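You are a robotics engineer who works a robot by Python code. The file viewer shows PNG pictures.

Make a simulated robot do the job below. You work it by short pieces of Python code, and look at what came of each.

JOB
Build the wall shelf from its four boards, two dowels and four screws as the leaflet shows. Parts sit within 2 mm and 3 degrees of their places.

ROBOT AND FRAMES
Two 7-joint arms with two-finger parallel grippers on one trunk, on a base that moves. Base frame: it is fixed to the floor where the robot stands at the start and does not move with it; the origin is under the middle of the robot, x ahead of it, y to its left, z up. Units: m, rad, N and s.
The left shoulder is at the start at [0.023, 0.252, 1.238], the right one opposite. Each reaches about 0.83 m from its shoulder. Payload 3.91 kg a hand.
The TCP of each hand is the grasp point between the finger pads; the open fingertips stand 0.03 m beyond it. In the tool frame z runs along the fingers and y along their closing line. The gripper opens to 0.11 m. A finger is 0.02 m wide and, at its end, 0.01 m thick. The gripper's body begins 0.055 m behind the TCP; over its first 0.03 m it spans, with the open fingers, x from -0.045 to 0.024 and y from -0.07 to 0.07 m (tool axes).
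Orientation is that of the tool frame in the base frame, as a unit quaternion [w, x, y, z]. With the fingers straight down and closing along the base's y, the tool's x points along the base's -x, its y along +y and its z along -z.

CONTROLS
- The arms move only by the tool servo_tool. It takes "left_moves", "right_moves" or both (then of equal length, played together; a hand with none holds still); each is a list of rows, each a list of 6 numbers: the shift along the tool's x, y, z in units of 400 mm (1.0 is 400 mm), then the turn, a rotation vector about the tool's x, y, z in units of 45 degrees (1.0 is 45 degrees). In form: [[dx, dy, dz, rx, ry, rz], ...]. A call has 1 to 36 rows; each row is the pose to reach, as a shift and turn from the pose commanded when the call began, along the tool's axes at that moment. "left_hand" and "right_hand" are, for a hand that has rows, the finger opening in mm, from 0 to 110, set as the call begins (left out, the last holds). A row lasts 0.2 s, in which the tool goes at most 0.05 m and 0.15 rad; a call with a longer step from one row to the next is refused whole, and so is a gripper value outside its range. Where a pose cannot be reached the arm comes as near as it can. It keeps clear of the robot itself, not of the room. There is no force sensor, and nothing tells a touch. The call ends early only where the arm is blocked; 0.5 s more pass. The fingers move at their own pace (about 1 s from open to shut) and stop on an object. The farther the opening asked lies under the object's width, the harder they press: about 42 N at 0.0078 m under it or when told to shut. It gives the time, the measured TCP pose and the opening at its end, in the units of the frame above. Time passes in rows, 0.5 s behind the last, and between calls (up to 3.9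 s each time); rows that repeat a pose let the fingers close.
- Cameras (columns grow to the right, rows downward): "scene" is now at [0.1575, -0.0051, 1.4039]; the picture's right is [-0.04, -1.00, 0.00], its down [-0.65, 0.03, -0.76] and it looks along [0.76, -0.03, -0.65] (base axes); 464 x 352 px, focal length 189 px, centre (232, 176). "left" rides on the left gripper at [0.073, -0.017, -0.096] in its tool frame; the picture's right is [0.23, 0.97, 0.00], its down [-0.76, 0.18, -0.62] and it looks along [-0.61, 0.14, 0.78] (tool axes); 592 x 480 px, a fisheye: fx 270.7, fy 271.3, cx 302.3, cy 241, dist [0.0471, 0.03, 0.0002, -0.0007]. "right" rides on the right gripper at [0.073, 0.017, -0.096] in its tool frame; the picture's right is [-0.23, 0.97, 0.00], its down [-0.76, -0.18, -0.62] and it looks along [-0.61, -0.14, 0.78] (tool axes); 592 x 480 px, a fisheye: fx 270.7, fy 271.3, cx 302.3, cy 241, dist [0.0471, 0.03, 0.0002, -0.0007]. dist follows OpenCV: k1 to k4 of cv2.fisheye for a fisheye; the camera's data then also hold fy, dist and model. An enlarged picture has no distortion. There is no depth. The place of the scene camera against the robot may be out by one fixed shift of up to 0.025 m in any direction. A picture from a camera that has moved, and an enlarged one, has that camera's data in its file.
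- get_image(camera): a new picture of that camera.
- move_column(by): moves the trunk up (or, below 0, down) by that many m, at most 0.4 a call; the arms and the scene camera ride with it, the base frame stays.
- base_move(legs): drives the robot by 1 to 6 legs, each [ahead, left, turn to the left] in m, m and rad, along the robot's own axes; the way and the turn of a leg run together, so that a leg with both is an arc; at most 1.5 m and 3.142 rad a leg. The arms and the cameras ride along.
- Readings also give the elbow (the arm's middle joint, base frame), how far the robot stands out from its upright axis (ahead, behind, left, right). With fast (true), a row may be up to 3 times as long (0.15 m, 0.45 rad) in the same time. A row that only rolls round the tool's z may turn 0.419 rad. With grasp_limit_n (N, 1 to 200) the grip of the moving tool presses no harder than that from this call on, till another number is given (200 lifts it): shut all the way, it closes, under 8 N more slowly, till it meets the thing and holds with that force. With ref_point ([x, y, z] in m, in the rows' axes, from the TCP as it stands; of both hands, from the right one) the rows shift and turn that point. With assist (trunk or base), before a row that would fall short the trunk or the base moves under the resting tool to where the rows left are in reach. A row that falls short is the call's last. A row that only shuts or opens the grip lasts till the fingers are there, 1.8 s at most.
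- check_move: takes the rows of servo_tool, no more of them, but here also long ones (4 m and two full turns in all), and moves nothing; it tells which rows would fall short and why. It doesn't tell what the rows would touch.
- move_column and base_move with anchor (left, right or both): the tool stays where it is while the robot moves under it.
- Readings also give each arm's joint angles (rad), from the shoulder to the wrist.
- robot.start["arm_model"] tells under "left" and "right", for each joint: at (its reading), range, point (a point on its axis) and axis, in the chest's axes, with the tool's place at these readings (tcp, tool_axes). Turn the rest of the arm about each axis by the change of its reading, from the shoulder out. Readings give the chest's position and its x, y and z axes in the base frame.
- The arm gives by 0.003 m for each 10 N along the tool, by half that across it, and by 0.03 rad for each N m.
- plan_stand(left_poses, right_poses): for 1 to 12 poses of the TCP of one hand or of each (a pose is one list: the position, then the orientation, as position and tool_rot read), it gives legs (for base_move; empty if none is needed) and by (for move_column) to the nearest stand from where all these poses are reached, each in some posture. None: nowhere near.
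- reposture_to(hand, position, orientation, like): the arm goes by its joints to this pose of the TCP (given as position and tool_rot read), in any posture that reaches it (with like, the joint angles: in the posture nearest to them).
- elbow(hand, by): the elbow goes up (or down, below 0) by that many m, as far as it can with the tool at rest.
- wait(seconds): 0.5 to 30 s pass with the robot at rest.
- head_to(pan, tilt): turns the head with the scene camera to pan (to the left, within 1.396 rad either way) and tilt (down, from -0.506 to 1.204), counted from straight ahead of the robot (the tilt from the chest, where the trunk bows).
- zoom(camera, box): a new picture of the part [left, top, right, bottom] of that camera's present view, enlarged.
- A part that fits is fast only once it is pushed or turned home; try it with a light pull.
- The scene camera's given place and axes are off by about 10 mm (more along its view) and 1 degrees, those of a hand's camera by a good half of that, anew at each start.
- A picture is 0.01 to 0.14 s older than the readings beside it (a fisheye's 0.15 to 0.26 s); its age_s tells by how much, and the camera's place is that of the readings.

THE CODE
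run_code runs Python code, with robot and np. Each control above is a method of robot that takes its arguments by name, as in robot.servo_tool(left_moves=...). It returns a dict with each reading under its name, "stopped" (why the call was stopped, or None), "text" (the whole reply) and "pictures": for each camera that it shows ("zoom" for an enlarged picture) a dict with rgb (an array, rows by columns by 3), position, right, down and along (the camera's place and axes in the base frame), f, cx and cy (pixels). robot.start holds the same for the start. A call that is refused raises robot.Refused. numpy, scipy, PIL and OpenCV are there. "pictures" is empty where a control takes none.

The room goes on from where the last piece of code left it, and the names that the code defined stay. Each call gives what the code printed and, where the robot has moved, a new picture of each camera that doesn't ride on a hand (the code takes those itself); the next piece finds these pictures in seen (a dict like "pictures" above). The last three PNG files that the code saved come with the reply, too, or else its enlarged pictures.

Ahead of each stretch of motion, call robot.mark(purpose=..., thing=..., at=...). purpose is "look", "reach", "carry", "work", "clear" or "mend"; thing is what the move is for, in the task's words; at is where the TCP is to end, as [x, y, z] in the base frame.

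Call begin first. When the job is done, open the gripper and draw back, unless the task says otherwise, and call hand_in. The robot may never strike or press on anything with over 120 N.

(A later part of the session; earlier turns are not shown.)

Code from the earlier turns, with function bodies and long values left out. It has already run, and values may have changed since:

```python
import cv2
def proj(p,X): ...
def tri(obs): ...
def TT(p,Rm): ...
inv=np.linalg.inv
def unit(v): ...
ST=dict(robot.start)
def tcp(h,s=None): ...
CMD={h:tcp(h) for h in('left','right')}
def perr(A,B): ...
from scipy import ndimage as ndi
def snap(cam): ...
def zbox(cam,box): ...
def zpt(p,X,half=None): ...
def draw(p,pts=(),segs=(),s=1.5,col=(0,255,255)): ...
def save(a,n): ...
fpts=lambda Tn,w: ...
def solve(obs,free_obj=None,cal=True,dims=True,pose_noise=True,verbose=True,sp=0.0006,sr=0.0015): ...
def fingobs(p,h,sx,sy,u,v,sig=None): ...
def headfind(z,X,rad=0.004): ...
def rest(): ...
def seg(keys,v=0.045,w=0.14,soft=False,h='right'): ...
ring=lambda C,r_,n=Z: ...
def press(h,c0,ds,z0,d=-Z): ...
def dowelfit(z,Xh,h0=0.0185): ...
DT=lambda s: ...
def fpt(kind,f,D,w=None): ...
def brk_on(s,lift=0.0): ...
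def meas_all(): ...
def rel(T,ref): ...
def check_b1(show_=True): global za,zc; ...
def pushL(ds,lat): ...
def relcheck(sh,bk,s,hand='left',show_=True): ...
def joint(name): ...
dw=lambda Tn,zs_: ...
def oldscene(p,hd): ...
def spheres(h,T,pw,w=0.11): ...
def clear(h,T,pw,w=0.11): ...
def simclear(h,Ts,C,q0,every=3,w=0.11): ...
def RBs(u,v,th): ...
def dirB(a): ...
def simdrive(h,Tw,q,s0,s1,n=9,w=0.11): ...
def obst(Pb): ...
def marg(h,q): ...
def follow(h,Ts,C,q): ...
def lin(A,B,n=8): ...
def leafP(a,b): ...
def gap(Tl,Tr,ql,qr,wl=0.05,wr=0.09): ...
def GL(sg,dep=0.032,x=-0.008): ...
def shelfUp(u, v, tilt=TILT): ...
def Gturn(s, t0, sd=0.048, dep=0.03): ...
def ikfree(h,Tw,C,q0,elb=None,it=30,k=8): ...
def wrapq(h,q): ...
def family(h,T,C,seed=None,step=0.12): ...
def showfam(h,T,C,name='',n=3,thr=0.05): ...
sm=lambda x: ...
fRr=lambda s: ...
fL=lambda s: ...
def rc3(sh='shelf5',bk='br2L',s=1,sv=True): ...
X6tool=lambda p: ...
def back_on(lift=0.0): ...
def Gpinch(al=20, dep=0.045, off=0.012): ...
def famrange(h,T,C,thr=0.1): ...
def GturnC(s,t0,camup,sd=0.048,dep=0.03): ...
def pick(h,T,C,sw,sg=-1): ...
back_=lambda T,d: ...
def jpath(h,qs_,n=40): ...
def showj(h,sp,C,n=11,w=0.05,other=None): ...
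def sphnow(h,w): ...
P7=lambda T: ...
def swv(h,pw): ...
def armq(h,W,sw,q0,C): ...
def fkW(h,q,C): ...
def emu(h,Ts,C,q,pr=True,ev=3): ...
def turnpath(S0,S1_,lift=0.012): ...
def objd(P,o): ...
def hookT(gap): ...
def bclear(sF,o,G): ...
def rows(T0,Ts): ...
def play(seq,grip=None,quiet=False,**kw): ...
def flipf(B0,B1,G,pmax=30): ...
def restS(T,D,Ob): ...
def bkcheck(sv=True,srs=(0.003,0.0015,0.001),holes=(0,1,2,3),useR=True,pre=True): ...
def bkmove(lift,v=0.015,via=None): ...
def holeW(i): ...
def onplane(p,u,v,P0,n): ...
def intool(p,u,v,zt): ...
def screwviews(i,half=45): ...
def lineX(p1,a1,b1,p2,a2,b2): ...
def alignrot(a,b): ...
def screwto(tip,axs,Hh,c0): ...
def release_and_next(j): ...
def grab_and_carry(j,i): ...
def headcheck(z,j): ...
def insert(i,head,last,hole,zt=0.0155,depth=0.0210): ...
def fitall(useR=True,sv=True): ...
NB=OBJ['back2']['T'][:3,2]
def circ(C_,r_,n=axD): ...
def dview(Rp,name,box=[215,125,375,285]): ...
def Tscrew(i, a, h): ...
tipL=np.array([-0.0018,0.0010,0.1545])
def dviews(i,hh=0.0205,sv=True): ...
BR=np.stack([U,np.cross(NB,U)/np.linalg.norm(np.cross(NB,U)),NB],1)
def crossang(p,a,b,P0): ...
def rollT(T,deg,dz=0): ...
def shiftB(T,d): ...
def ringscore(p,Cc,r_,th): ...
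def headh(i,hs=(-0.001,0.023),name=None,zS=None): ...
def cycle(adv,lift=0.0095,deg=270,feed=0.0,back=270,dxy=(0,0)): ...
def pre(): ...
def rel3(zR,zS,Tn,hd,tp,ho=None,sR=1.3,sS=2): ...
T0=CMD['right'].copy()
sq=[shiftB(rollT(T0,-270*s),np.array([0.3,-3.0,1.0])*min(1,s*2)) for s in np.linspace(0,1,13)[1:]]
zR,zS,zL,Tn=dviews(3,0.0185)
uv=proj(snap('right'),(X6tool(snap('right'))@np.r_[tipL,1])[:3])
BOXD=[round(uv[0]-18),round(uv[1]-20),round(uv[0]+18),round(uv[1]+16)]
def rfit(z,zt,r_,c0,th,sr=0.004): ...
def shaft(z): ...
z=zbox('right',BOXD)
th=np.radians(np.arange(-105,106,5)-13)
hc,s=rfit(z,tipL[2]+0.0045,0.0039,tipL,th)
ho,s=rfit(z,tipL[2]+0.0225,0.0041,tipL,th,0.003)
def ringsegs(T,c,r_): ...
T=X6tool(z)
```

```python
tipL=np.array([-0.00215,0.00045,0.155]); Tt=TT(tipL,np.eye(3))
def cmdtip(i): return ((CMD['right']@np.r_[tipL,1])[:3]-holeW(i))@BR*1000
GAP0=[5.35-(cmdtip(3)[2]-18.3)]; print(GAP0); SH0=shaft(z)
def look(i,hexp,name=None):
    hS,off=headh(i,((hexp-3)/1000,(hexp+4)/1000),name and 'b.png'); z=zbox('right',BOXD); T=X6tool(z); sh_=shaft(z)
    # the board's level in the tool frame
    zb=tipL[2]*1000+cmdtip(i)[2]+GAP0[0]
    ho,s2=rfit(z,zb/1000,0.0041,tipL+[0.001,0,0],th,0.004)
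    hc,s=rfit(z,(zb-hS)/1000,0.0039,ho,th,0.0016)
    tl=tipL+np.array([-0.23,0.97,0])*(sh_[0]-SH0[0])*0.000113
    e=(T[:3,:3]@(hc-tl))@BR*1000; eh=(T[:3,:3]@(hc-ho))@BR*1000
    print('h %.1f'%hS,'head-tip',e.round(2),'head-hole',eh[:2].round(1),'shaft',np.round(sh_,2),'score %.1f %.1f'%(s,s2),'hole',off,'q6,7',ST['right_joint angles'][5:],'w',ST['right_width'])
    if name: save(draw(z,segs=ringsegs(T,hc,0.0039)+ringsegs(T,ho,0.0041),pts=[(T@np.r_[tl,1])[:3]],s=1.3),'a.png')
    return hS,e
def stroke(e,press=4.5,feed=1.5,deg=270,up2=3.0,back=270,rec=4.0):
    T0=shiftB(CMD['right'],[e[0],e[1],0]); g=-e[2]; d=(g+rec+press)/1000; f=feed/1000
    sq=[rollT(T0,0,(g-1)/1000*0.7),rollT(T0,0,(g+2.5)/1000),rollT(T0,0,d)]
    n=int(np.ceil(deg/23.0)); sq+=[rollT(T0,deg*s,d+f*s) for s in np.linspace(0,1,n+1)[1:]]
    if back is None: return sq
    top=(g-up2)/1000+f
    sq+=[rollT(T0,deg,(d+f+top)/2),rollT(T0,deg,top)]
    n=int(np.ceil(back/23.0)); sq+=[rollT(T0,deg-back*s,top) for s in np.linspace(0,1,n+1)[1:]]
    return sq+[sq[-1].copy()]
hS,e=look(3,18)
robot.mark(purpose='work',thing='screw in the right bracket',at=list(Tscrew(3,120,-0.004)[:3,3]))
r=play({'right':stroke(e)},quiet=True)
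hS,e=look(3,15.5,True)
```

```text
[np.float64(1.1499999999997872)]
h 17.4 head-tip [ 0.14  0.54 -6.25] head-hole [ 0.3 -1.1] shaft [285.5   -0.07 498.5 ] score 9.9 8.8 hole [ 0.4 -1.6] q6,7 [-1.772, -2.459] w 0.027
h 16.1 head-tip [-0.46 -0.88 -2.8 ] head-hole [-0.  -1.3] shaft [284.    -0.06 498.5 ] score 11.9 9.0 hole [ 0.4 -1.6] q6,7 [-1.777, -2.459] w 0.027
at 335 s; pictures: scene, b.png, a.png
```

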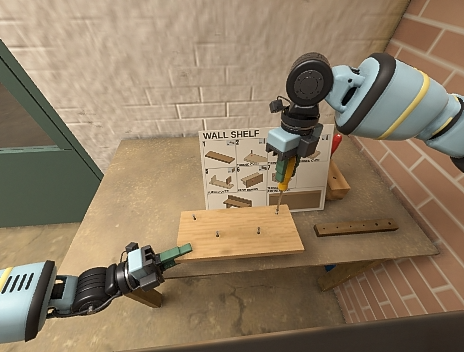

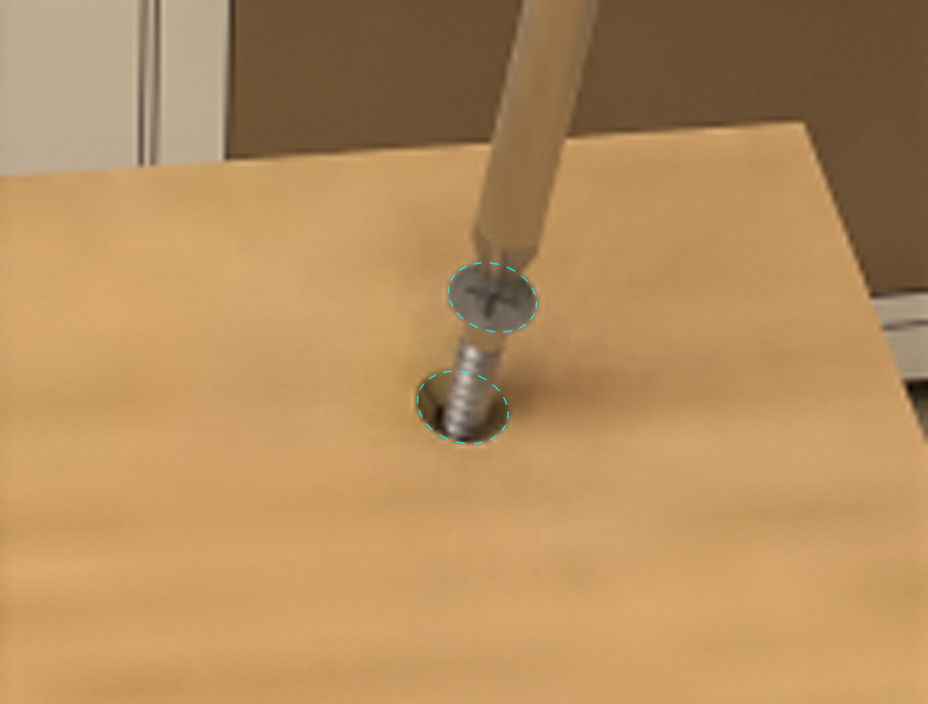

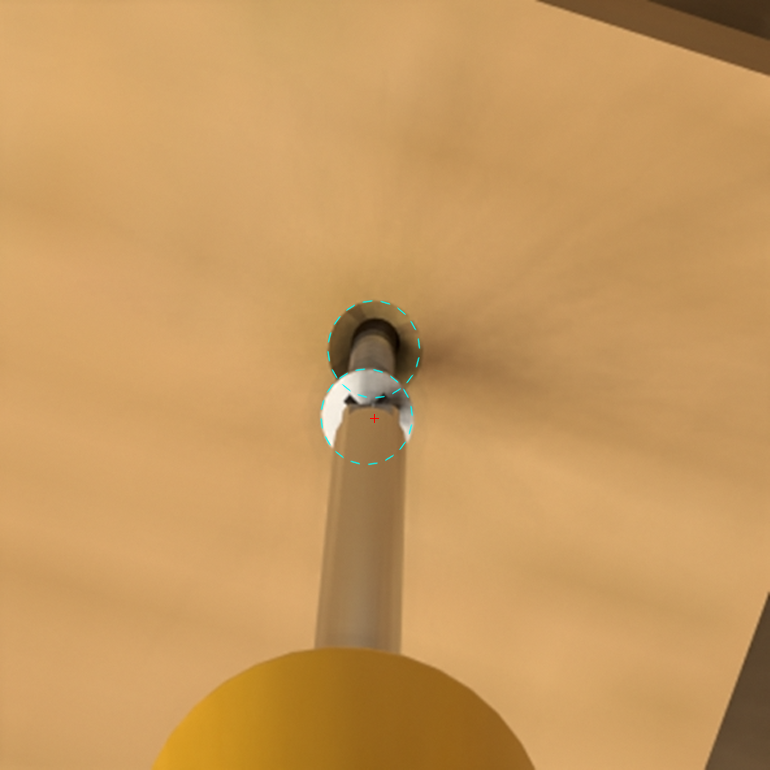

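```python
def headS(i,hs,zS=None):
    if zS is None: zS=zpt(snap('scene'),holeW(i)+NB*0.006,13)
    thS=np.radians(np.arange(160,380,6)); g=np.arange(-0.0008,0.00081,0.0001); 
    if i not in HOFF:
        G=np.arange(-0.004,0.00401,0.0002); b=max((ringscore(zS,holeW(i)+BR@[x,y,0],0.0041,thS),x,y) for x in G for y in G); HOFF[i]=np.array(b[1:])
    b=max((ringscore(zS,holeW(i)+BR@[HOFF[i][0]+x,HOFF[i][1]+y,0],0.0041,thS),x,y) for x in g for y in g); Ho=holeW(i)+BR@[HOFF[i][0]+b[1],HOFF[i][1]+b[2],0]
    b2=max((ringscore(zS,Ho+BR@[x,0,h],0.0039,thS),h,x) for h in np.arange(hs[0],hs[1],0.0001) for x in np.arange(-0.001,0.00101,0.0002))
    return zS,Ho,Ho+BR@[b2[2],0,b2[1]]
HOFF={}; HIST=[]
def look(i,hexp,name=None,w=(2.5,3)):
    zS,HoS,HdS=headS(i,((hexp-w[0])/1000,(hexp+w[1])/1000)); hS=(HdS-HoS)@NB*1000
    z=zbox('right',BOXD); T=X6tool(z); sh_=shaft(z); zb=tipL[2]*1000+cmdtip(i)[2]+GAP0[0]
    ho,s2=rfit(z,zb/1000,0.0041,tipL+[0.001,0,0],th,0.004); hc,s=rfit(z,(zb-hS-0.3)/1000,0.0039,ho,th,0.0016)
    W=lambda x:(T@np.r_[x,1])[:3]; A=np.zeros((3,3)); b=np.zeros(3)
    for o,Ho,Hd in((np.array(zS['position']),HoS,HdS),(np.array(z['position']),W(ho),W(hc))):
        d=unit(Hd-o); M=np.eye(3)-np.outer(d,d); A+=M; b+=M@(Hd-Ho)
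    hh=np.linalg.solve(A,b)@BR*1000
    tl=tipL+np.array([-0.23,0.97,0])*(sh_[0]-SH0[0])*0.000113
    e=(T[:3,:3]@(ho-tl))@BR*1000+hh
    print('head',hh.round(1),'hS %.1f'%hS,'head-tip',e.round(1),'shaft',np.round(sh_,2)[[0,2]],'sc %.1f %.1f'%(s,s2),'hole',((HoS-holeW(i))@BR*1000).round(1)[:2],'q6 %.2f'%ST['right_joint angles'][5],'cmd',cmdtip(i).round(1))
    HIST.append((i,hh,e))
    if name:
        a=draw(z,segs=ringsegs(T,hc,0.0039)+ringsegs(T,ho,0.0041),pts=[W(tl)],s=1.3)[130:630,150:600]; segs=[]
        for Cc,r_ in((HoS,0.0041),(HdS,0.0039)):
            c=[Cc+BR@[r_*np.cos(t),r_*np.sin(t),0] for t in np.linspace(0,2*np.pi,33)]; segs+=list(zip(c[:-1:2],c[1::2]))
        save(np.hstack([a,draw(zS,segs=segs,s=2)[80:580,240:690],draw(zS,s=2)[80:580,240:690]]),name if isinstance(name,str) else 'a.png')
    return hh[2],e
def run(i,h,e,n,stop=3.5,press=4.5,gain=0.7):
    for k in range(n):
        if h<stop: break
        if np.hypot(e[0],e[1])>2.5 or not -7<e[2]<-1: print('check: offset',e); break
        r=play({'right':stroke([e[0]*gain,e[1]*gain,e[2]],press=press,feed=1.35,up2=2.5)},quiet=True)
        if r['stopped']: break
        h0=h; h,e=look(i,h-1.6,True)
        if h0-h<0.6: print('little advance'); break
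    return h,e
h,e=look(3,16.5); h,e=run(3,h,e,4)
```

```text
head [-0.2 -0.9 17.2] hS 16.0 head-tip [-0.6 -0.5 -1.7] shaft [284.  498.5] sc 12.1 9.2 hole [ 0.4 -1.5] q6 -1.78 cmd [ 0.3 -0.7 17.7]
head [-0.3 -0.9 15.9] hS 14.7 head-tip [ 0.1 -1.3 -2.4] shaft [283.5 499.5] sc 11.3 9.2 hole [ 0.4 -1.6] q6 -1.78 cmd [-0.1 -1.1 17.2]
head [-0.4 -0.9 14.6] hS 13.4 head-tip [-0.3 -0.  -2.5] shaft [283.  499.5] sc 10.6 8.6 hole [ 0.6 -1.8] q6 -1.80 cmd [ 0.  -2.  15.9]
head [-0.  -0.3 12.7] hS 12.4 head-tip [ 0.7 -2.9 -3. ] shaft [283.  499.5] sc 6.8 10.9 hole [ 0.3 -1.9] q6 -1.77 cmd [-0.2 -2.  14.6]
check: offset [ 0.7066 -2.8514 -2.9782]
at 355 s; pictures: scene, a.png
```

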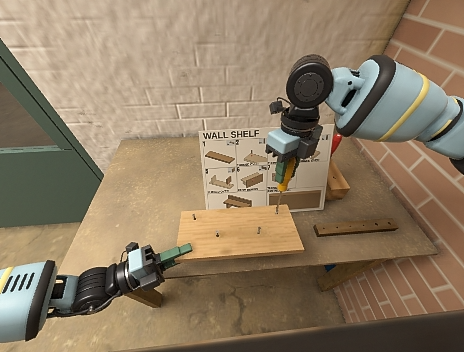

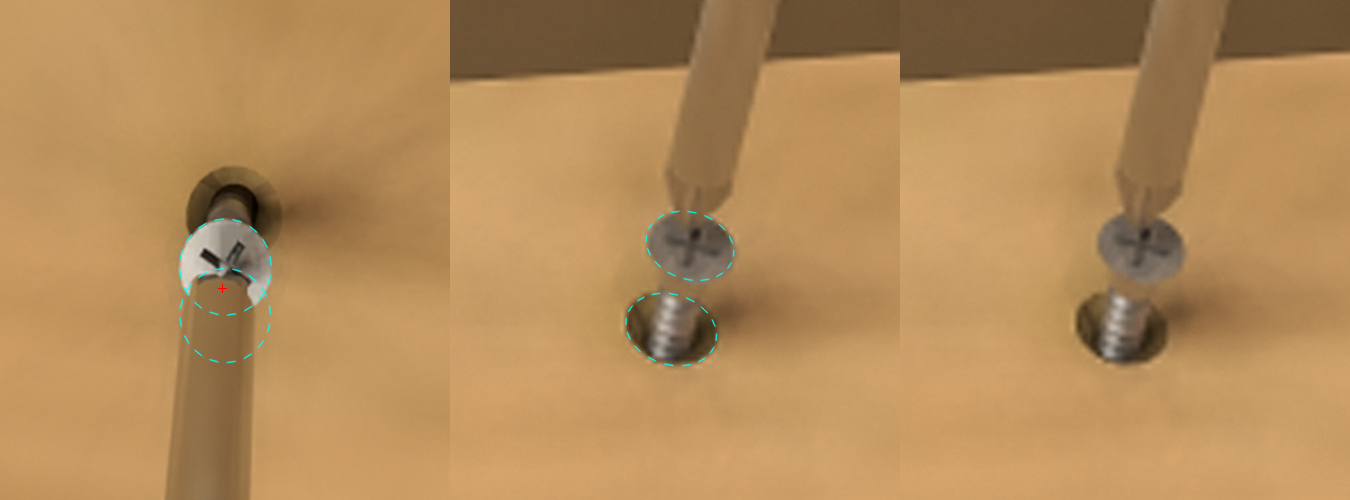

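```python
def rmap(z,zt,r_,c0,th,g):
    T=X6tool(z)
    if 'sm' not in z: z['sm']=ndi.gaussian_filter(z['rgb'].astype(float),(0.8,0.8,0))
    d=np.stack([np.cos(th),np.sin(th),0*th],1); cc=np.stack(np.meshgrid(g+c0[0],g+c0[1],[zt],indexing='ij'),-1).reshape(-1,1,3); v=0
    a=proj(z,(cc+d*(r_-0.0003))@T[:3,:3].T+T[:3,3])-.5; b=proj(z,(cc+d*(r_+0.0003))@T[:3,:3].T+T[:3,3])-.5
    for k in range(3): v=v+(ndi.map_coordinates(z['sm'][...,k],[a[...,1],a[...,0]],order=1)-ndi.map_coordinates(z['sm'][...,k],[b[...,1],b[...,0]],order=1))**2
    return (v**0.25).mean(1).reshape(len(g),len(g))
def pairfit(z,zb,hS,R_=0.0045):
    g=np.arange(-R_,R_+1e-9,0.0001); A=rmap(z,zb/1000,0.0041,tipL,th,g); B_=rmap(z,(zb-hS)/1000,0.0039,tipL,th,g); k=15
    yy,xx=np.mgrid[-k:k+1,-k:k+1]; fp=np.hypot(xx,yy)<=k; Bm=ndi.maximum_filter(B_,footprint=fp); a,b=np.unravel_index((A+Bm).argmax(),A.shape)
    I,J=np.mgrid[:len(g),:len(g)]; c,d=np.unravel_index(np.where(np.hypot(I-a,J-b)<=k,B_,0).argmax(),A.shape)
    return np.array([tipL[0]+g[a],tipL[1]+g[b],zb/1000]),np.array([tipL[0]+g[c],tipL[1]+g[d],(zb-hS)/1000]),A[a,b],B_[c,d]
def look(i,hexp,name=None,w=(2.5,3)):
    zS,HoS,HdS=headS(i,((hexp-w[0])/1000,(hexp+w[1])/1000)); hS=(HdS-HoS)@NB*1000
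    z=zbox('right',BOXD); T=X6tool(z); sh_=shaft(z); zb=tipL[2]*1000+cmdtip(i)[2]+GAP0[0]
    ho,hc,s2,s=pairfit(z,zb,hS+0.5)
    W=lambda x:(T@np.r_[x,1])[:3]; A=np.zeros((3,3)); b=np.zeros(3)
    for o,Ho,Hd in((np.array(zS['position']),HoS,HdS),(np.array(z['position']),W(ho),W(hc))):
        d=unit(Hd-o); M=np.eye(3)-np.outer(d,d); A+=M; b+=M@(Hd-Ho)
    hh=np.linalg.solve(A,b)@BR*1000
    tl=tipL+np.array([-0.23,0.97,0])*(sh_[0]-SH0[0])*0.000113
    e=(T[:3,:3]@(ho-tl))@BR*1000+hh
    print('head',hh.round(1),'hS %.1f'%hS,'head-tip',e.round(1),'shaft',np.round(sh_,2)[[0,2]],'sc %.1f %.1f'%(s,s2),'hole',((HoS-holeW(i))@BR*1000).round(1)[:2],'q6 %.2f'%ST['right_joint angles'][5],'cmd',cmdtip(i).round(1))
    HIST.append((i,hh,e))
    if name:
        a=draw(z,segs=ringsegs(T,hc,0.0039)+ringsegs(T,ho,0.0041),pts=[W(tl)],s=1.3)[130:630,150:600]; segs=[]
        for Cc,r_ in((HoS,0.0041),(HdS,0.0039)):
            c=[Cc+BR@[r_*np.cos(t),r_*np.sin(t),0] for t in np.linspace(0,2*np.pi,33)]; segs+=list(zip(c[:-1:2],c[1::2]))
        save(np.hstack([a,draw(zS,segs=segs,s=2)[80:580,240:690],draw(zS,s=2)[80:580,240:690]]),name if isinstance(name,str) else 'a.png')
    return hh[2],e
h,e=look(3,12.7,'b.png'); h,e=run(3,h,e,5,stop=5.5)
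```

```text
head [-0.4 -0.7 13.3] hS 12.4 head-tip [-0.3  1.1 -2.4] shaft [283.  499.5] sc 11.2 8.3 hole [ 0.3 -1.9] q6 -1.77 cmd [-0.2 -2.  14.6]
head [-0.5 -0.9 12. ] hS 10.8 head-tip [-0.3 -0.6 -2.5] shaft [283.  500.5] sc 12.8 8.8 hole [ 0.4 -1.8] q6 -1.78 cmd [-0.4 -1.3 13.3]
head [-0.5 -0.9 10.5] hS 9.3 head-tip [ 0.3 -0.4 -2.6] shaft [283.  501.5] sc 12.5 8.6 hole [ 0.4 -1.7] q6 -1.79 cmd [-0.6 -1.7 12. ]
head [-0.4 -1.1  9. ] hS 7.6 head-tip [ 0.1 -0.1 -2.6] shaft [283.  501.5] sc 12.1 8.3 hole [ 0.3 -1.8] q6 -1.80 cmd [-0.4 -1.9 10.5]
head [0.1 0.9 5. ] hS 6.2 head-tip [ 1.3 -1.2 -5.1] shaft [283.  501.5] sc 11.0 10.4 hole [ 0.2 -1.9] q6 -1.77 cmd [-0.4 -2.   9. ]
at 380 s; pictures: scene, b.png, a.png
```

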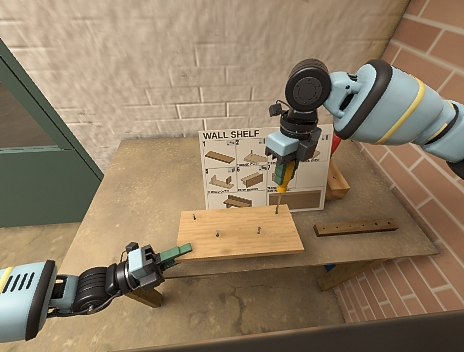

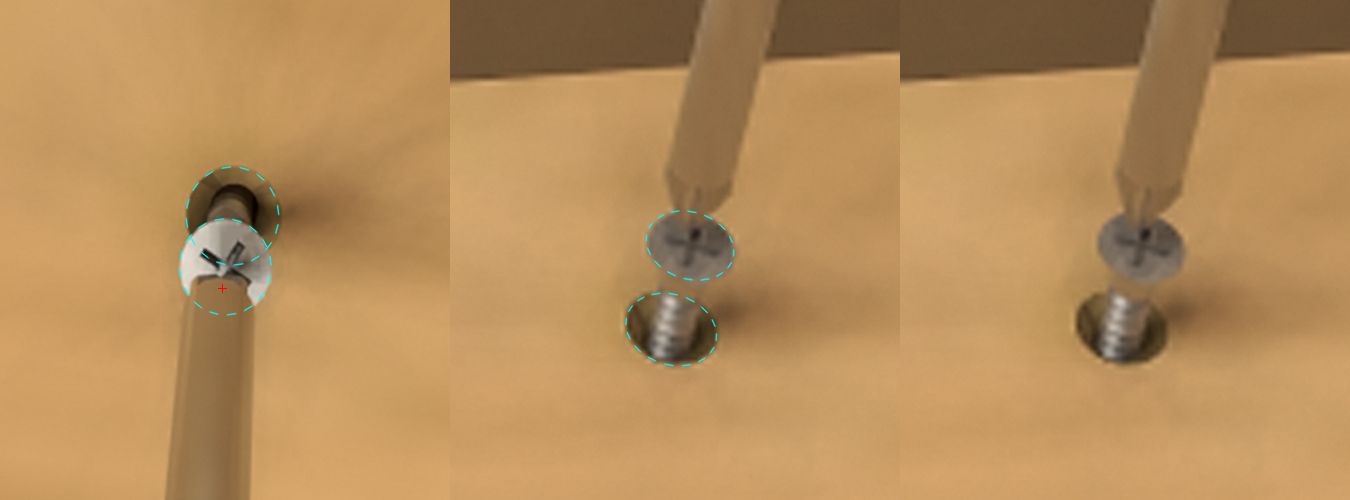

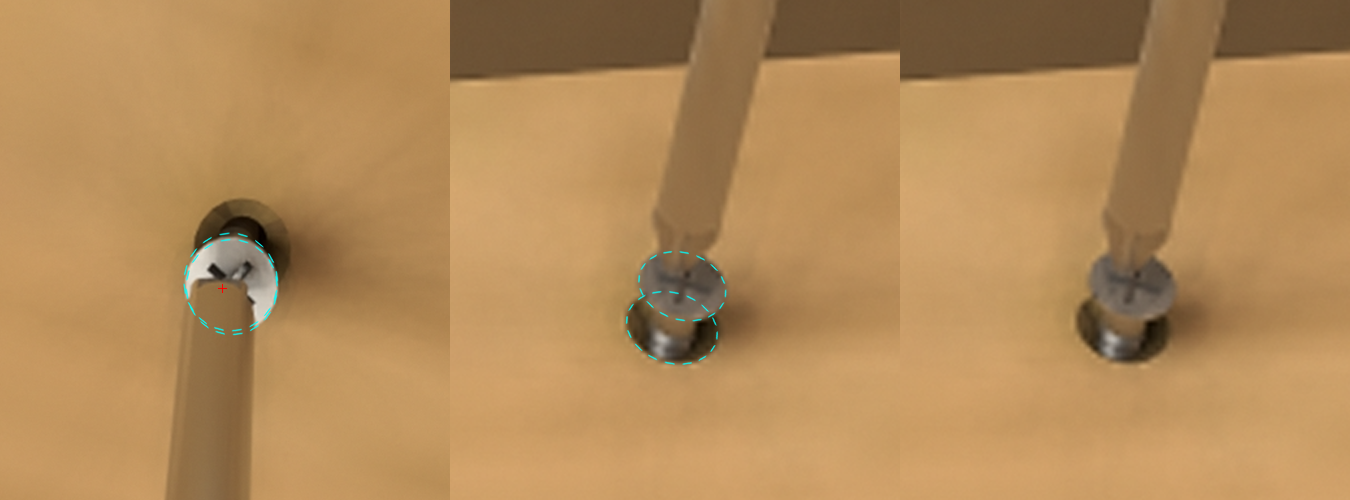

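```python
OFF={3:np.array([-0.45,-0.95])}
def pairfit(z,zb,h,off,k,R_=0.004):
    T=X6tool(z); o=T[:3,:3].T@(BR@np.r_[off,0])/1000
    g=np.arange(-R_,R_+1e-9,0.0001); A=rmap(z,zb/1000,0.0041,tipL-o,th,g); B_=rmap(z,(zb-h)/1000,0.0039,tipL,th,g)
    yy,xx=np.mgrid[-k:k+1,-k:k+1]; Bm=ndi.maximum_filter(B_,footprint=np.hypot(xx,yy)<=k); a,b=np.unravel_index((A+Bm).argmax(),A.shape)
    I,J=np.mgrid[:len(g),:len(g)]; c,d=np.unravel_index(np.where(np.hypot(I-a,J-b)<=k,B_,0).argmax(),A.shape)
    return np.array([tipL[0]-o[0]+g[a],tipL[1]-o[1]+g[b],zb/1000]),np.array([tipL[0]+g[c],tipL[1]+g[d],(zb-h)/1000]),A[a,b],B_[c,d]
def look(i,hexp,name=None,w=(1.5,2.2),k=None):
    off=OFF.get(i,np.zeros(2)); bias=-1.35*off[1]; k=k or (6 if i in OFF else 15)
    zS,HoS,HdS=headS(i,((hexp-bias-w[0])/1000,(hexp-bias+w[1])/1000)); hS=(HdS-HoS)@NB*1000
    z=zbox('right',BOXD); T=X6tool(z); sh_=shaft(z); zb=tipL[2]*1000+cmdtip(i)[2]+GAP0[0]
    ho,hc,s2,s=pairfit(z,zb,hS+bias,off,k)
    W=lambda x:(T@np.r_[x,1])[:3]; A=np.zeros((3,3)); b=np.zeros(3)
    for o,Ho,Hd in((np.array(zS['position']),HoS,HdS),(np.array(z['position']),W(ho),W(hc))):
        d=unit(Hd-o); M=np.eye(3)-np.outer(d,d); A+=M; b+=M@(Hd-Ho)
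    hh=np.linalg.solve(A,b)@BR*1000; OFF[i]=hh[:2].copy() if i not in OFF else 0.5*off+0.5*hh[:2]
    tl=tipL+np.array([-0.23,0.97,0])*(sh_[0]-SH0[0])*0.000113
    e=(T[:3,:3]@(ho-tl))@BR*1000+hh
    print('head',hh.round(1),'hS %.1f'%hS,'head-tip',e.round(1),'shaft',np.round(sh_,2)[[0,2]],'sc %.1f %.1f'%(s,s2),'hole',((HoS-holeW(i))@BR*1000).round(1)[:2],'q6 %.2f'%ST['right_joint angles'][5],'cmd',cmdtip(i).round(1))
    HIST.append((i,hh,e))
    if name:
        a=draw(z,segs=ringsegs(T,hc,0.0039)+ringsegs(T,ho,0.0041),pts=[W(tl)],s=1.3)[130:630,150:600]; segs=[]
        for Cc,r_ in((HoS,0.0041),(HdS,0.0039)):
            c=[Cc+BR@[r_*np.cos(t),r_*np.sin(t),0] for t in np.linspace(0,2*np.pi,33)]; segs+=list(zip(c[:-1:2],c[1::2]))
        save(np.hstack([a,draw(zS,segs=segs,s=2)[80:580,240:690],draw(zS,s=2)[80:580,240:690]]),name if isinstance(name,str) else 'a.png')
    return hh[2],e
def run(i,h,e,n,stop=3.5,press=4.5,gain=0.6):
    for k in range(n):
        if h<stop: break
        if np.hypot(e[0],e[1])>2.5 or not -7<e[2]<-1: print('check: offset',e); break
        r=play({'right':stroke([e[0]*gain,e[1]*gain,e[2]],press=press,feed=1.4,up2=2.5)},quiet=True)
        if r['stopped']: break
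        h0=h; h,e=look(i,h-1.4,True)
        if h0-h<0.6: print('little advance'); break
    return h,e
h,e=look(3,7.5,'b.png')
if 6.8<h<8.3: h,e=run(3,h,e,3)
```

```text
head [-0.5 -1.   7.6] hS 6.2 head-tip [ 0.7 -0.2 -2.5] shaft [283.  501.5] sc 12.2 8.6 hole [ 0.2 -1.9] q6 -1.77 cmd [-0.4 -2.   9. ]
head [-0.4 -1.2  6.1] hS 4.6 head-tip [-1.1  1.  -2.6] shaft [283.  502.5] sc 15.4 8.6 hole [ 0.2 -2.1] q6 -1.78 cmd [ 0.1 -2.1  7.6]
head [-0.5 -1.1  4.8] hS 3.3 head-tip [ 0.4 -0.2 -2.4] shaft [283.  502.5] sc 12.1 8.8 hole [ 0.3 -2. ] q6 -1.80 cmd [-0.6 -1.6  6.1]
head [-0.5 -0.9  3.4] hS 2.2 head-tip [ 0.8  0.3 -2.5] shaft [283.  503.5] sc 13.7 9.4 hole [ 0.6 -2.4] q6 -1.80 cmd [-0.3 -1.6  4.8]
at 399 s; pictures: scene, b.png, a.png
```

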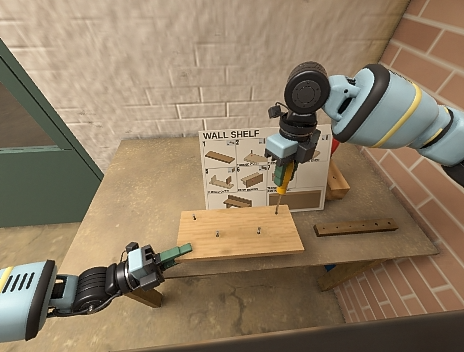

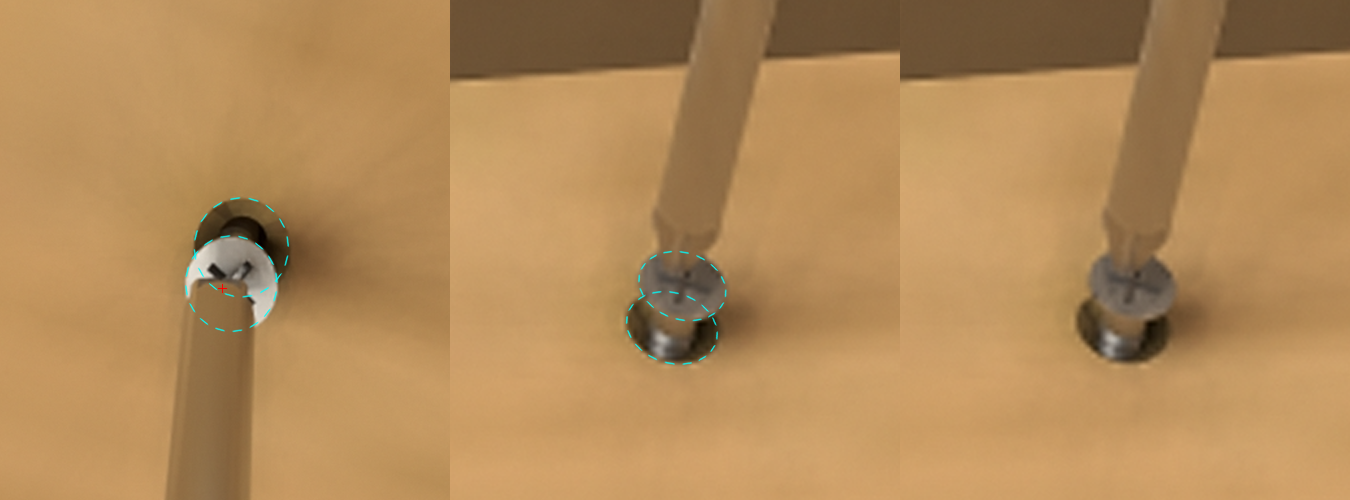

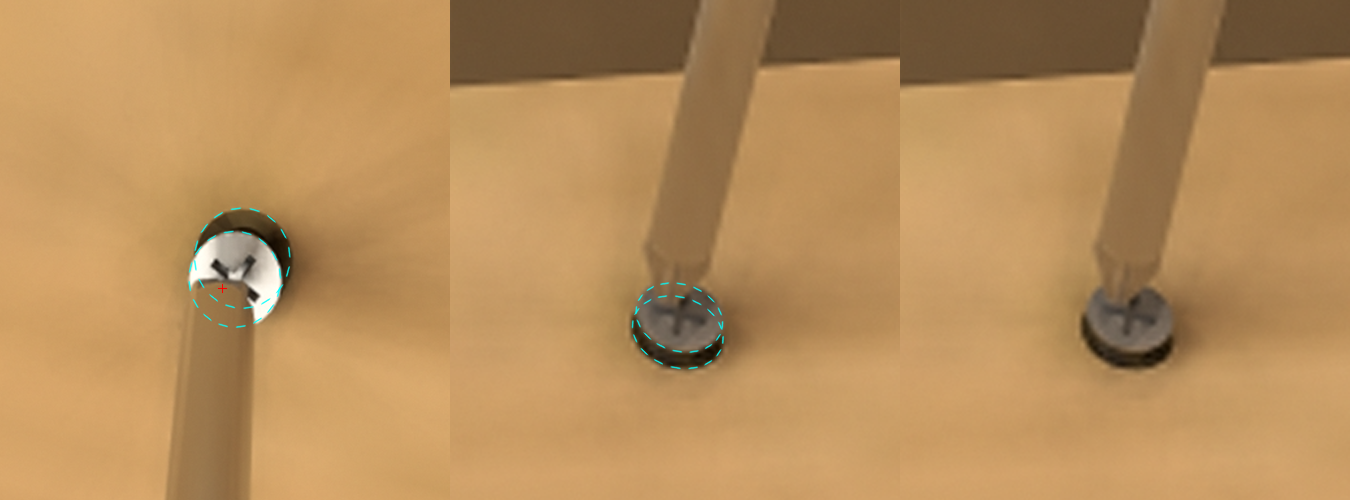

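```python
def engaged(i,name='a.png'):
    zS=zpt(snap('scene'),holeW(i)+NB*0.006,13); z=zbox('right',BOXD)
    a=cv2.resize(z['rgb'][230:410,200:380],(600,600),interpolation=cv2.INTER_CUBIC); u,v=proj(zS,holeW(i)+BR@np.r_[HOFF[i],0]).astype(int)
    save(np.hstack([a,cv2.resize(zS['rgb'][v-60:v+40,u-50:u+50],(600,600),interpolation=cv2.INTER_CUBIC)]),name)
    e=perr(tcp('right'),CMD['right']); print('press',round(e[:3]@NB,1),'twist',round(e[3:]@NB,1),'q7',ST['right_joint angles'][6],'w',ST['right_width'],'left',perr(tcp('left'),CMD['left']).round(1),'cmd',cmdtip(i).round(1),'shaft',shaft(z))
print('left',perr(tcp('left'),CMD['left']).round(1))
r=play({'right':stroke([e[0]*.6,e[1]*.6,e[2]],press=5,feed=1.4,back=None)},quiet=True); engaged(3)
```

```text
left [-0.4 -0.5  1.7  0.5 -4.1 -1.1]
press 6.3 twist 18.1 q7 2.241 w 0.027 left [-0.5 -0.7  1.7 -1.4 -3.9  0.9] cmd [ 0.2 -1.5 -8.2] shaft (np.float64(285.0), np.float64(-0.07), np.float64(502.5))
at 403 s; pictures: scene, a.png
```

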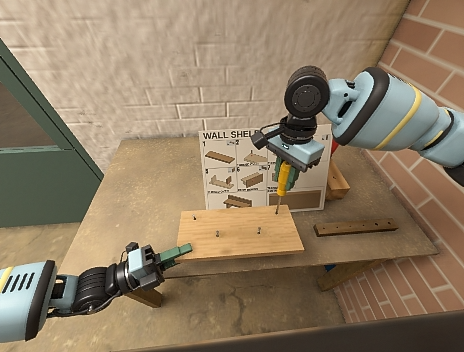

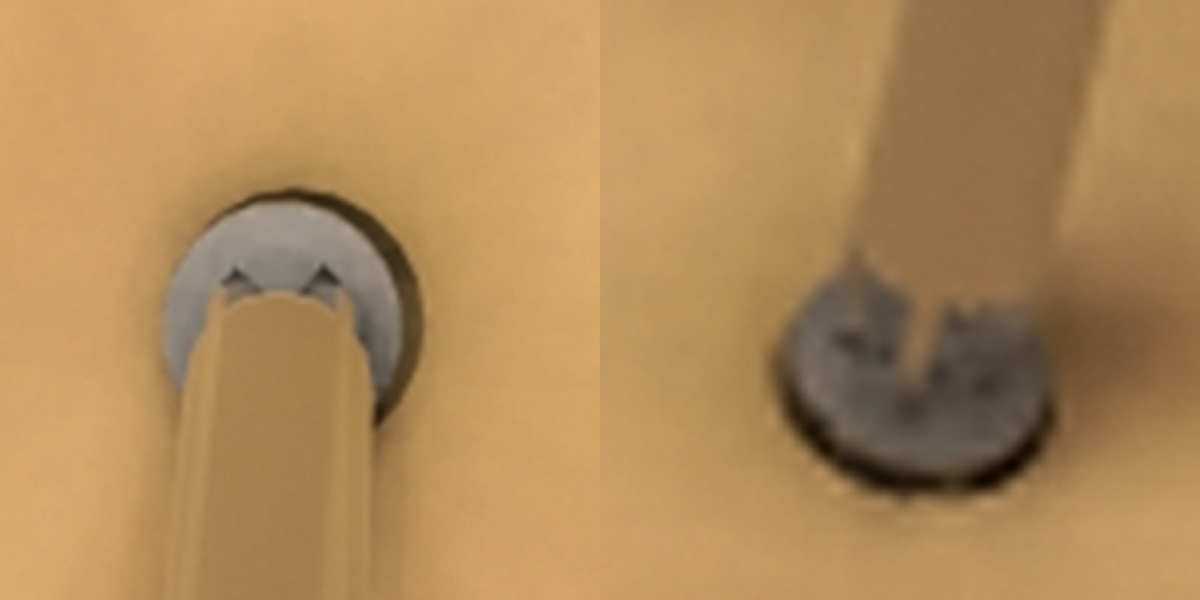

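```python
def unseat(up=11.5,back=270):
    T0=CMD['right'].copy(); n=int(np.ceil(back/23.0)); sq=[rollT(T0,0,-up/2000),rollT(T0,0,-up/1000)]+[rollT(T0,-back*s,-up/1000) for s in np.linspace(0,1,n+1)[1:]]
    return sq+[sq[-1].copy()]
r=play({'right':unseat()},quiet=True); h,e=look(3,2.0,'b.png',k=4)
if np.hypot(e[0],e[1])<2 and 1.3<h<2.7:
    r=play({'right':stroke([e[0]*.6,e[1]*.6,e[2]],press=5.5,feed=1.4,back=None)},quiet=True); engaged(3)
```

```text
head [-0.4 -1.1  0.7] hS -0.7 head-tip [-0.6 -0.5 -3.8] shaft [283.  503.5] sc 13.3 9.5 hole [ 0.7 -2.4] q6 -1.78 cmd [ 0.2 -1.5  3.3]
at 406 s; pictures: scene, b.png
```

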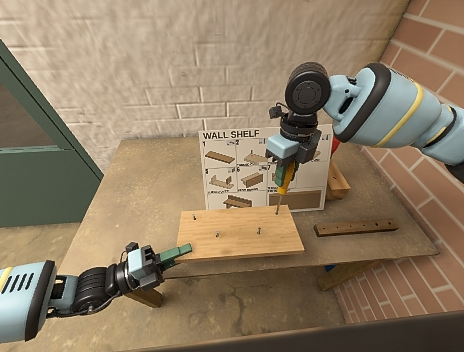

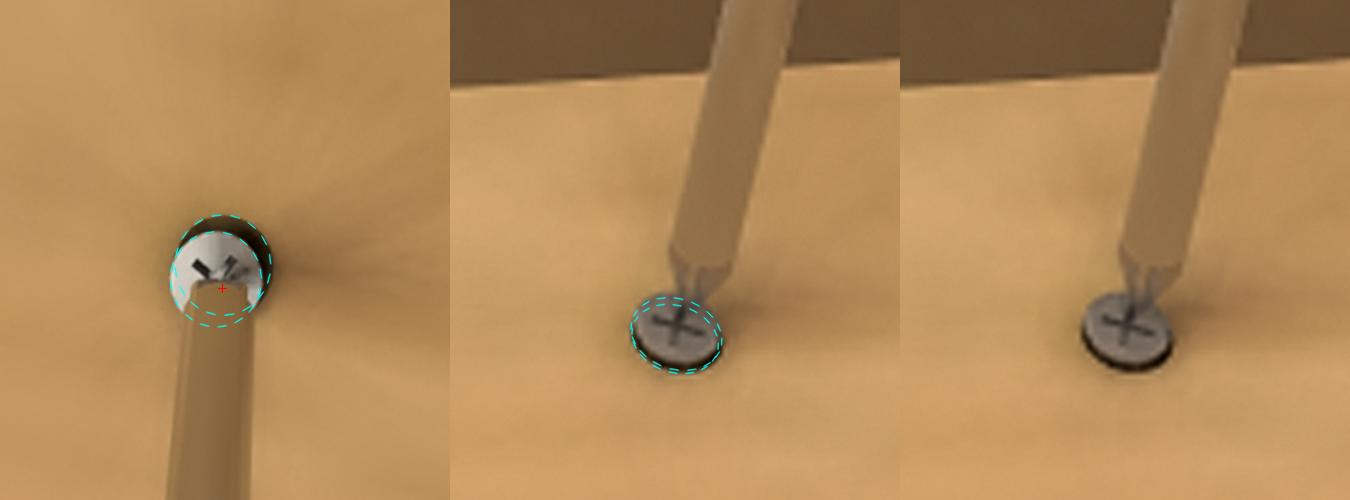

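```python
r=play({'right':stroke([-0.5,-0.15,-2.5],press=5.5,feed=1.4,back=None)},quiet=True); engaged(3)
```

```text
press 6.3 twist 18.0 q7 2.244 w 0.027 left [-0.5 -0.9  1.6 -1.4 -3.9  0.9] cmd [ -0.3  -1.6 -10.1] shaft (np.float64(274.0), np.float64(-0.11), np.float64(503.5))
at 410 s; pictures: scene, a.png
```

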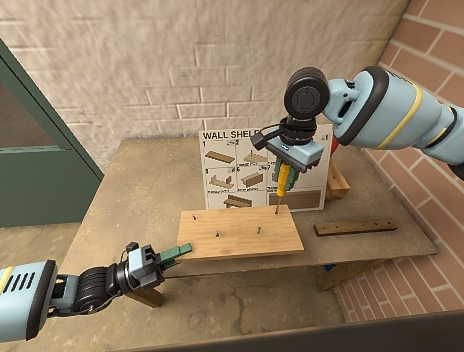

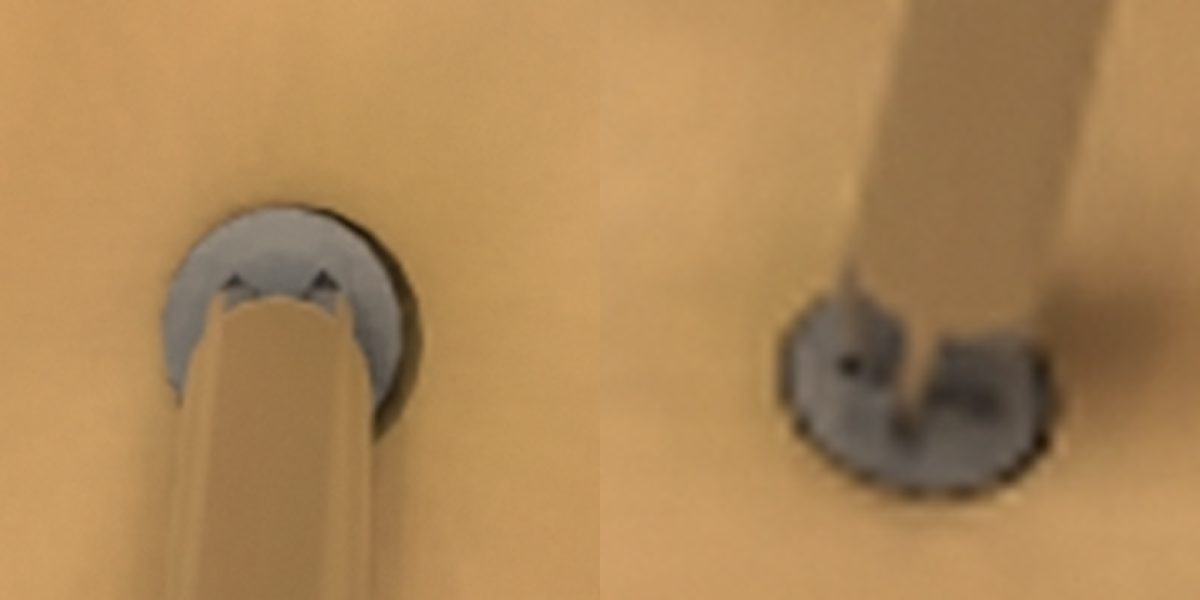

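```python
def lookR(i,h,name=None):
    z=zbox('right',BOXD); T=X6tool(z); sh_=shaft(z); zb=tipL[2]*1000+cmdtip(i)[2]+GAP0[0]
    ho,hc,s2,s=pairfit(z,zb,h,OFF[i],6); tl=tipL+np.array([-0.23,0.97,0])*(sh_[0]-SH0[0])*0.000113
    e=(T[:3,:3]@(hc-tl))@BR*1000; print('head-tip',e.round(1),'head-hole',((T[:3,:3]@(hc-ho))@BR*1000).round(1),'shaft',np.round(sh_,2)[[0,2]],'sc %.1f %.1f'%(s,s2),'cmd',cmdtip(i).round(1))
    if name:
        zS=zpt(snap('scene'),holeW(i)+NB*0.006,13)
        save(np.hstack([draw(z,segs=ringsegs(T,hc,0.0039)+ringsegs(T,ho,0.0041),pts=[(T@np.r_[tl,1])[:3]],s=1.3)[130:630,150:600],draw(zS,s=2)[80:580,240:690]]),name)
    return e
r=play({'right':unseat(12)},quiet=True); e=lookR(3,0.6,'b.png')
if np.hypot(e[0],e[1])<2:
    r=play({'right':stroke([e[0]*.6,e[1]*.6,e[2]],press=6,feed=0.5,deg=90,back=None)},quiet=True); engaged(3)
```

```text
head-tip [ 0.4 -0.6 -2.5] head-hole [-0.2 -0.7  0.6] shaft [283.5 505.5] sc 13.7 11.0 cmd [-0.3 -1.6  1.9]
press 7.8 twist 16.2 q7 -0.916 w 0.027 left [-0.6 -0.9  1.3  0.5 -5.9  1. ] cmd [ -0.1  -2.  -11.1] shaft (np.float64(285.0), np.float64(-0.07), np.float64(505.5))
at 415 s; pictures: scene, b.png, a.png
```

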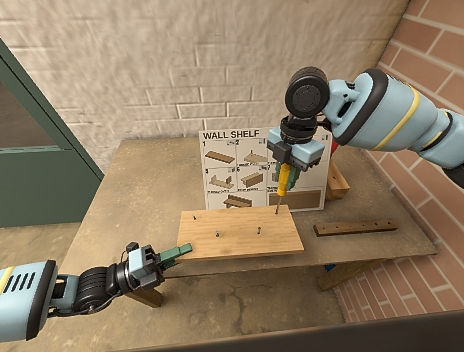

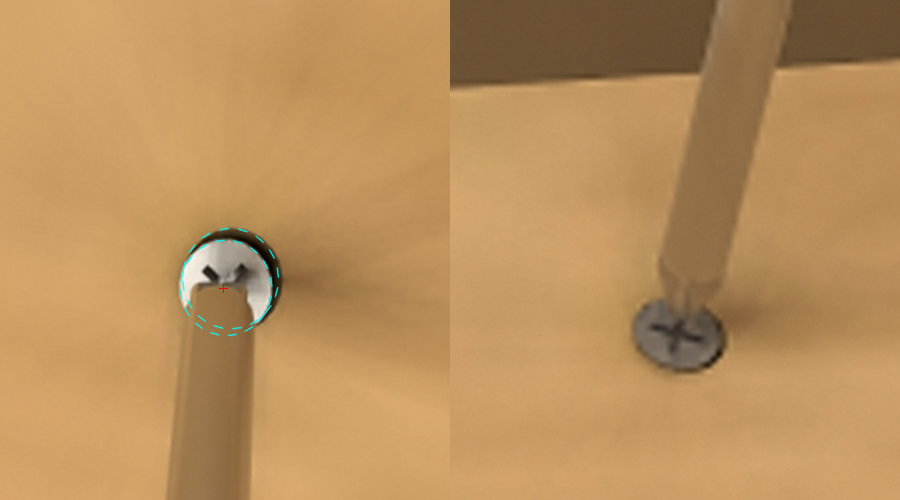

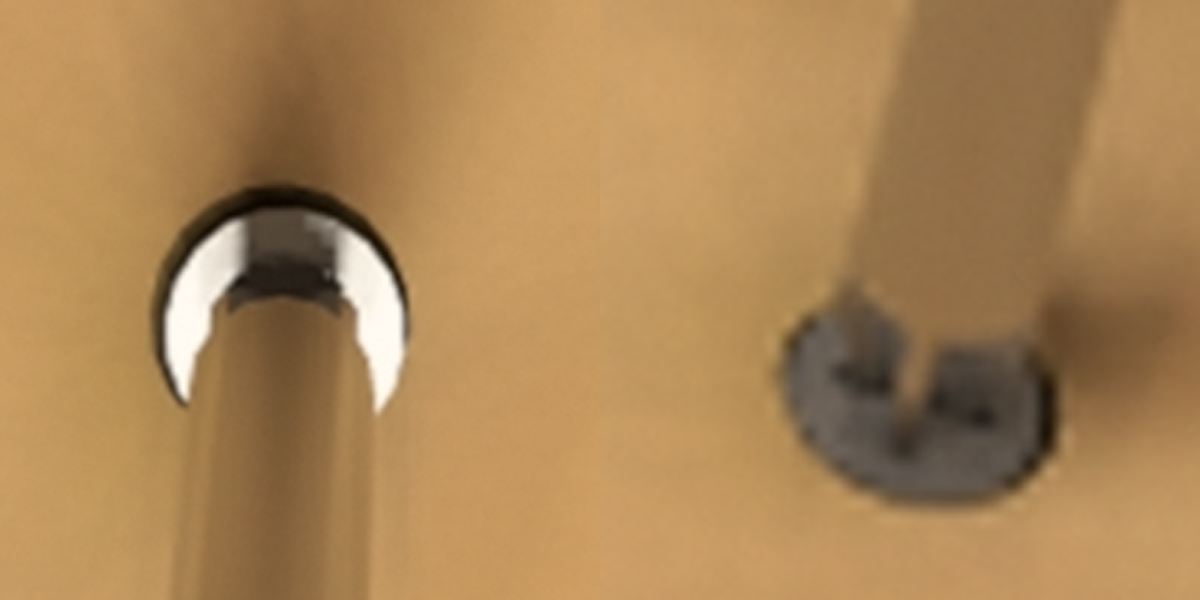

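```python
def more(deg,feed=0.0):
    T0=CMD['right'].copy(); n=int(np.ceil(deg/16.0)); r=play({'right':[rollT(T0,deg*s,feed/1000*s) for s in np.linspace(0,1,n+1)[1:]]},quiet=True)
    e=perr(tcp('right'),CMD['right']); return r,e[:3]@NB,e[3:]@NB
tot=90
for k in range(3):
    r,p_,tw=more(30,0.1); tot+=30; print(tot,'press %.1f twist %.1f'%(p_,tw),ST['right_joint angles'][6],ST['right_width'])
    if r['stopped'] or tw>27: break
engaged(3)
```

```text
120 press 6.2 twist 19.3 -0.387 0.027
150 press 7.2 twist 14.2 0.145 0.027
180 press 7.8 twist 15.0 0.668 0.027
press 7.8 twist 15.0 q7 0.668 w 0.027 left [-0.4 -0.7  1.9 -1.4 -2.  -1.2] cmd [ -0.1  -2.  -11.4] shaft (np.float64(282.5), np.float64(-0.05), np.float64(503.5))
at 417 s; pictures: scene, a.png
```

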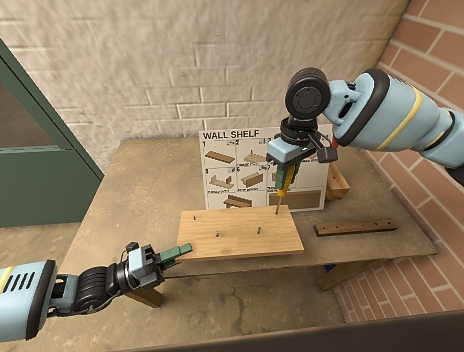

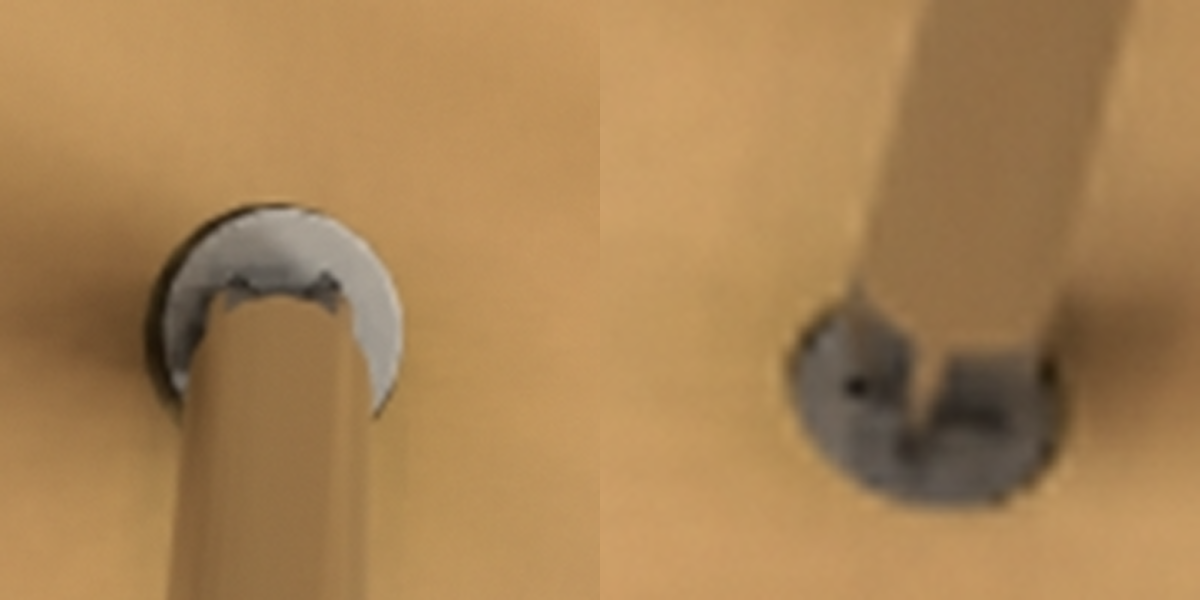

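```python
for k in range(4):
    r,p_,tw=more(22.5,0.05); tot+=22.5; print(tot,'press %.1f twist %.1f'%(p_,tw),ST['right_joint angles'][6],ST['right_width'])
    if r['stopped'] or tw>24 or p_>9.5: break
engaged(3)
```

```text
202.5 press 7.7 twist 20.0 1.059 0.0271
225.0 press 8.1 twist 14.6 1.464 0.0271
247.5 press 8.3 twist 23.0 1.845 0.0271
270.0 press 7.9 twist 0.1 2.258 0.0271
press 7.9 twist 0.1 q7 2.258 w 0.0271 left [-0.4 -0.9  1.3 -5.4 -3.7  1. ] cmd [ -0.1  -2.  -11.6] shaft (np.float64(275.5), np.float64(-0.05), np.float64(509.5))
at 421 s; pictures: scene, a.png
```

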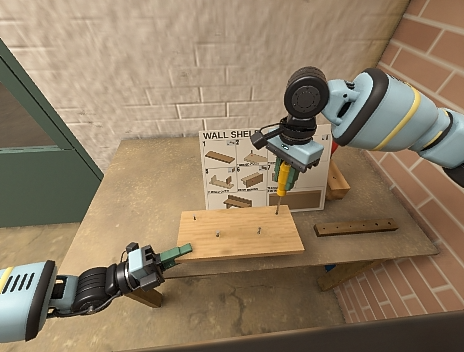

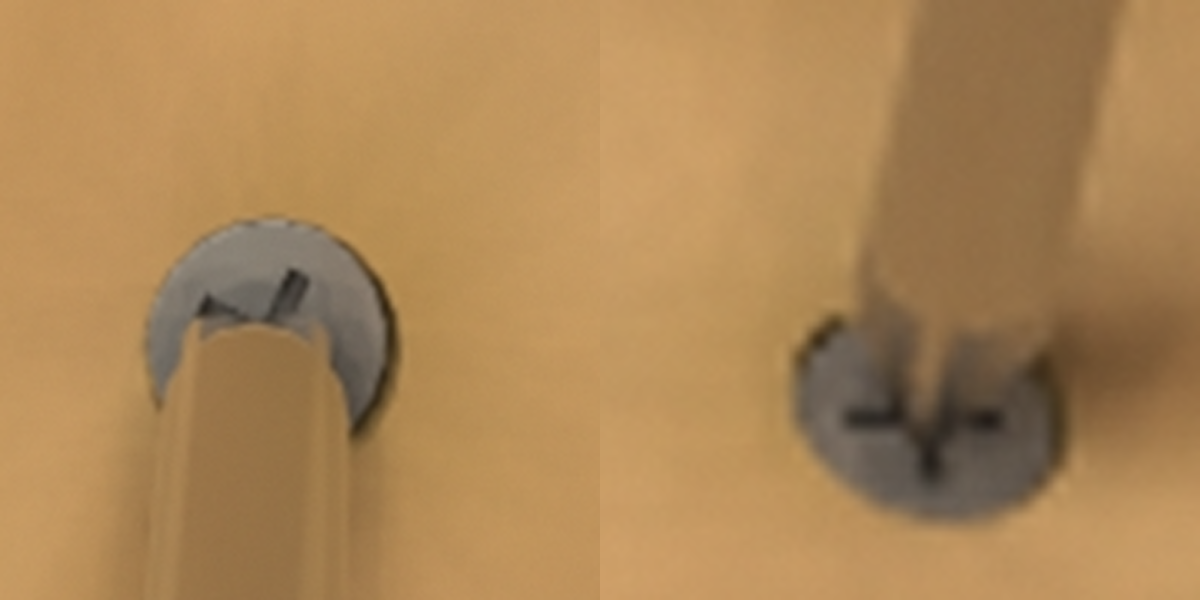

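```python
S=snap('scene'); zs=[zpt(S,holeW(i)+NB*0.012,13) for i in range(3)]
def headtop(zS,Hd,name=None,r_=0.006):
    g=np.linspace(-r_,r_,300); P=Hd+g[None,:,None]*BR[:,0]-g[:,None,None]*BR[:,1]; uv=proj(zS,P).astype(np.float32)
    im=cv2.remap(zS['rgb'],uv[...,0]-.5,uv[...,1]-.5,cv2.INTER_CUBIC); G=im.astype(float).mean(2); best=(1e9,)
    for a in range(0,90,2):
        for dx in np.arange(-10,11,2):
            for dy in np.arange(-10,11,2):
                rr=np.r_[-55:-20:5,25:60:5]; f=lambda a:sum(ndi.map_coordinates(G,[149.5+dy-rr*np.sin(t),149.5+dx+rr*np.cos(t)],order=1).mean() for t in np.radians([a,a+90]))
                s=f(a)-f(a+45)
                if s<best[0]: best=(s,a,dx,dy)
    return im,best
ims=[]
for i in range(3):
    zS,Ho,Hd=headS(i,(0.017,0.025),zs[i]); im,b=headtop(zS,Hd); ims.append(im); print(i,HOFF[i]*1000,((Hd-Ho)@BR*1000).round(1),b)
save(np.hstack(ims),'a.png'); save(np.hstack([cv2.resize(z['rgb'][40:300,130:330],None,fx=2,fy=2,interpolation=cv2.INTER_CUBIC) for z in zs]),'b.png')
```

```text
0 [ 1.2 -2. ] [-0.2  0.  18.3] (np.float64(-175.90822462746246), 14, np.int64(-2), np.int64(-4))
1 [ 0.6 -2. ] [ 1.   0.  20.7] (np.float64(-158.32311292905908), 88, np.int64(8), np.int64(0))
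2 [ 0.4 -2.6] [ 0.8  0.  21.9] (np.float64(-111.35026751563285), 0, np.int64(-2), np.int64(-2))
at 421 s; pictures: a.png, b.png
```

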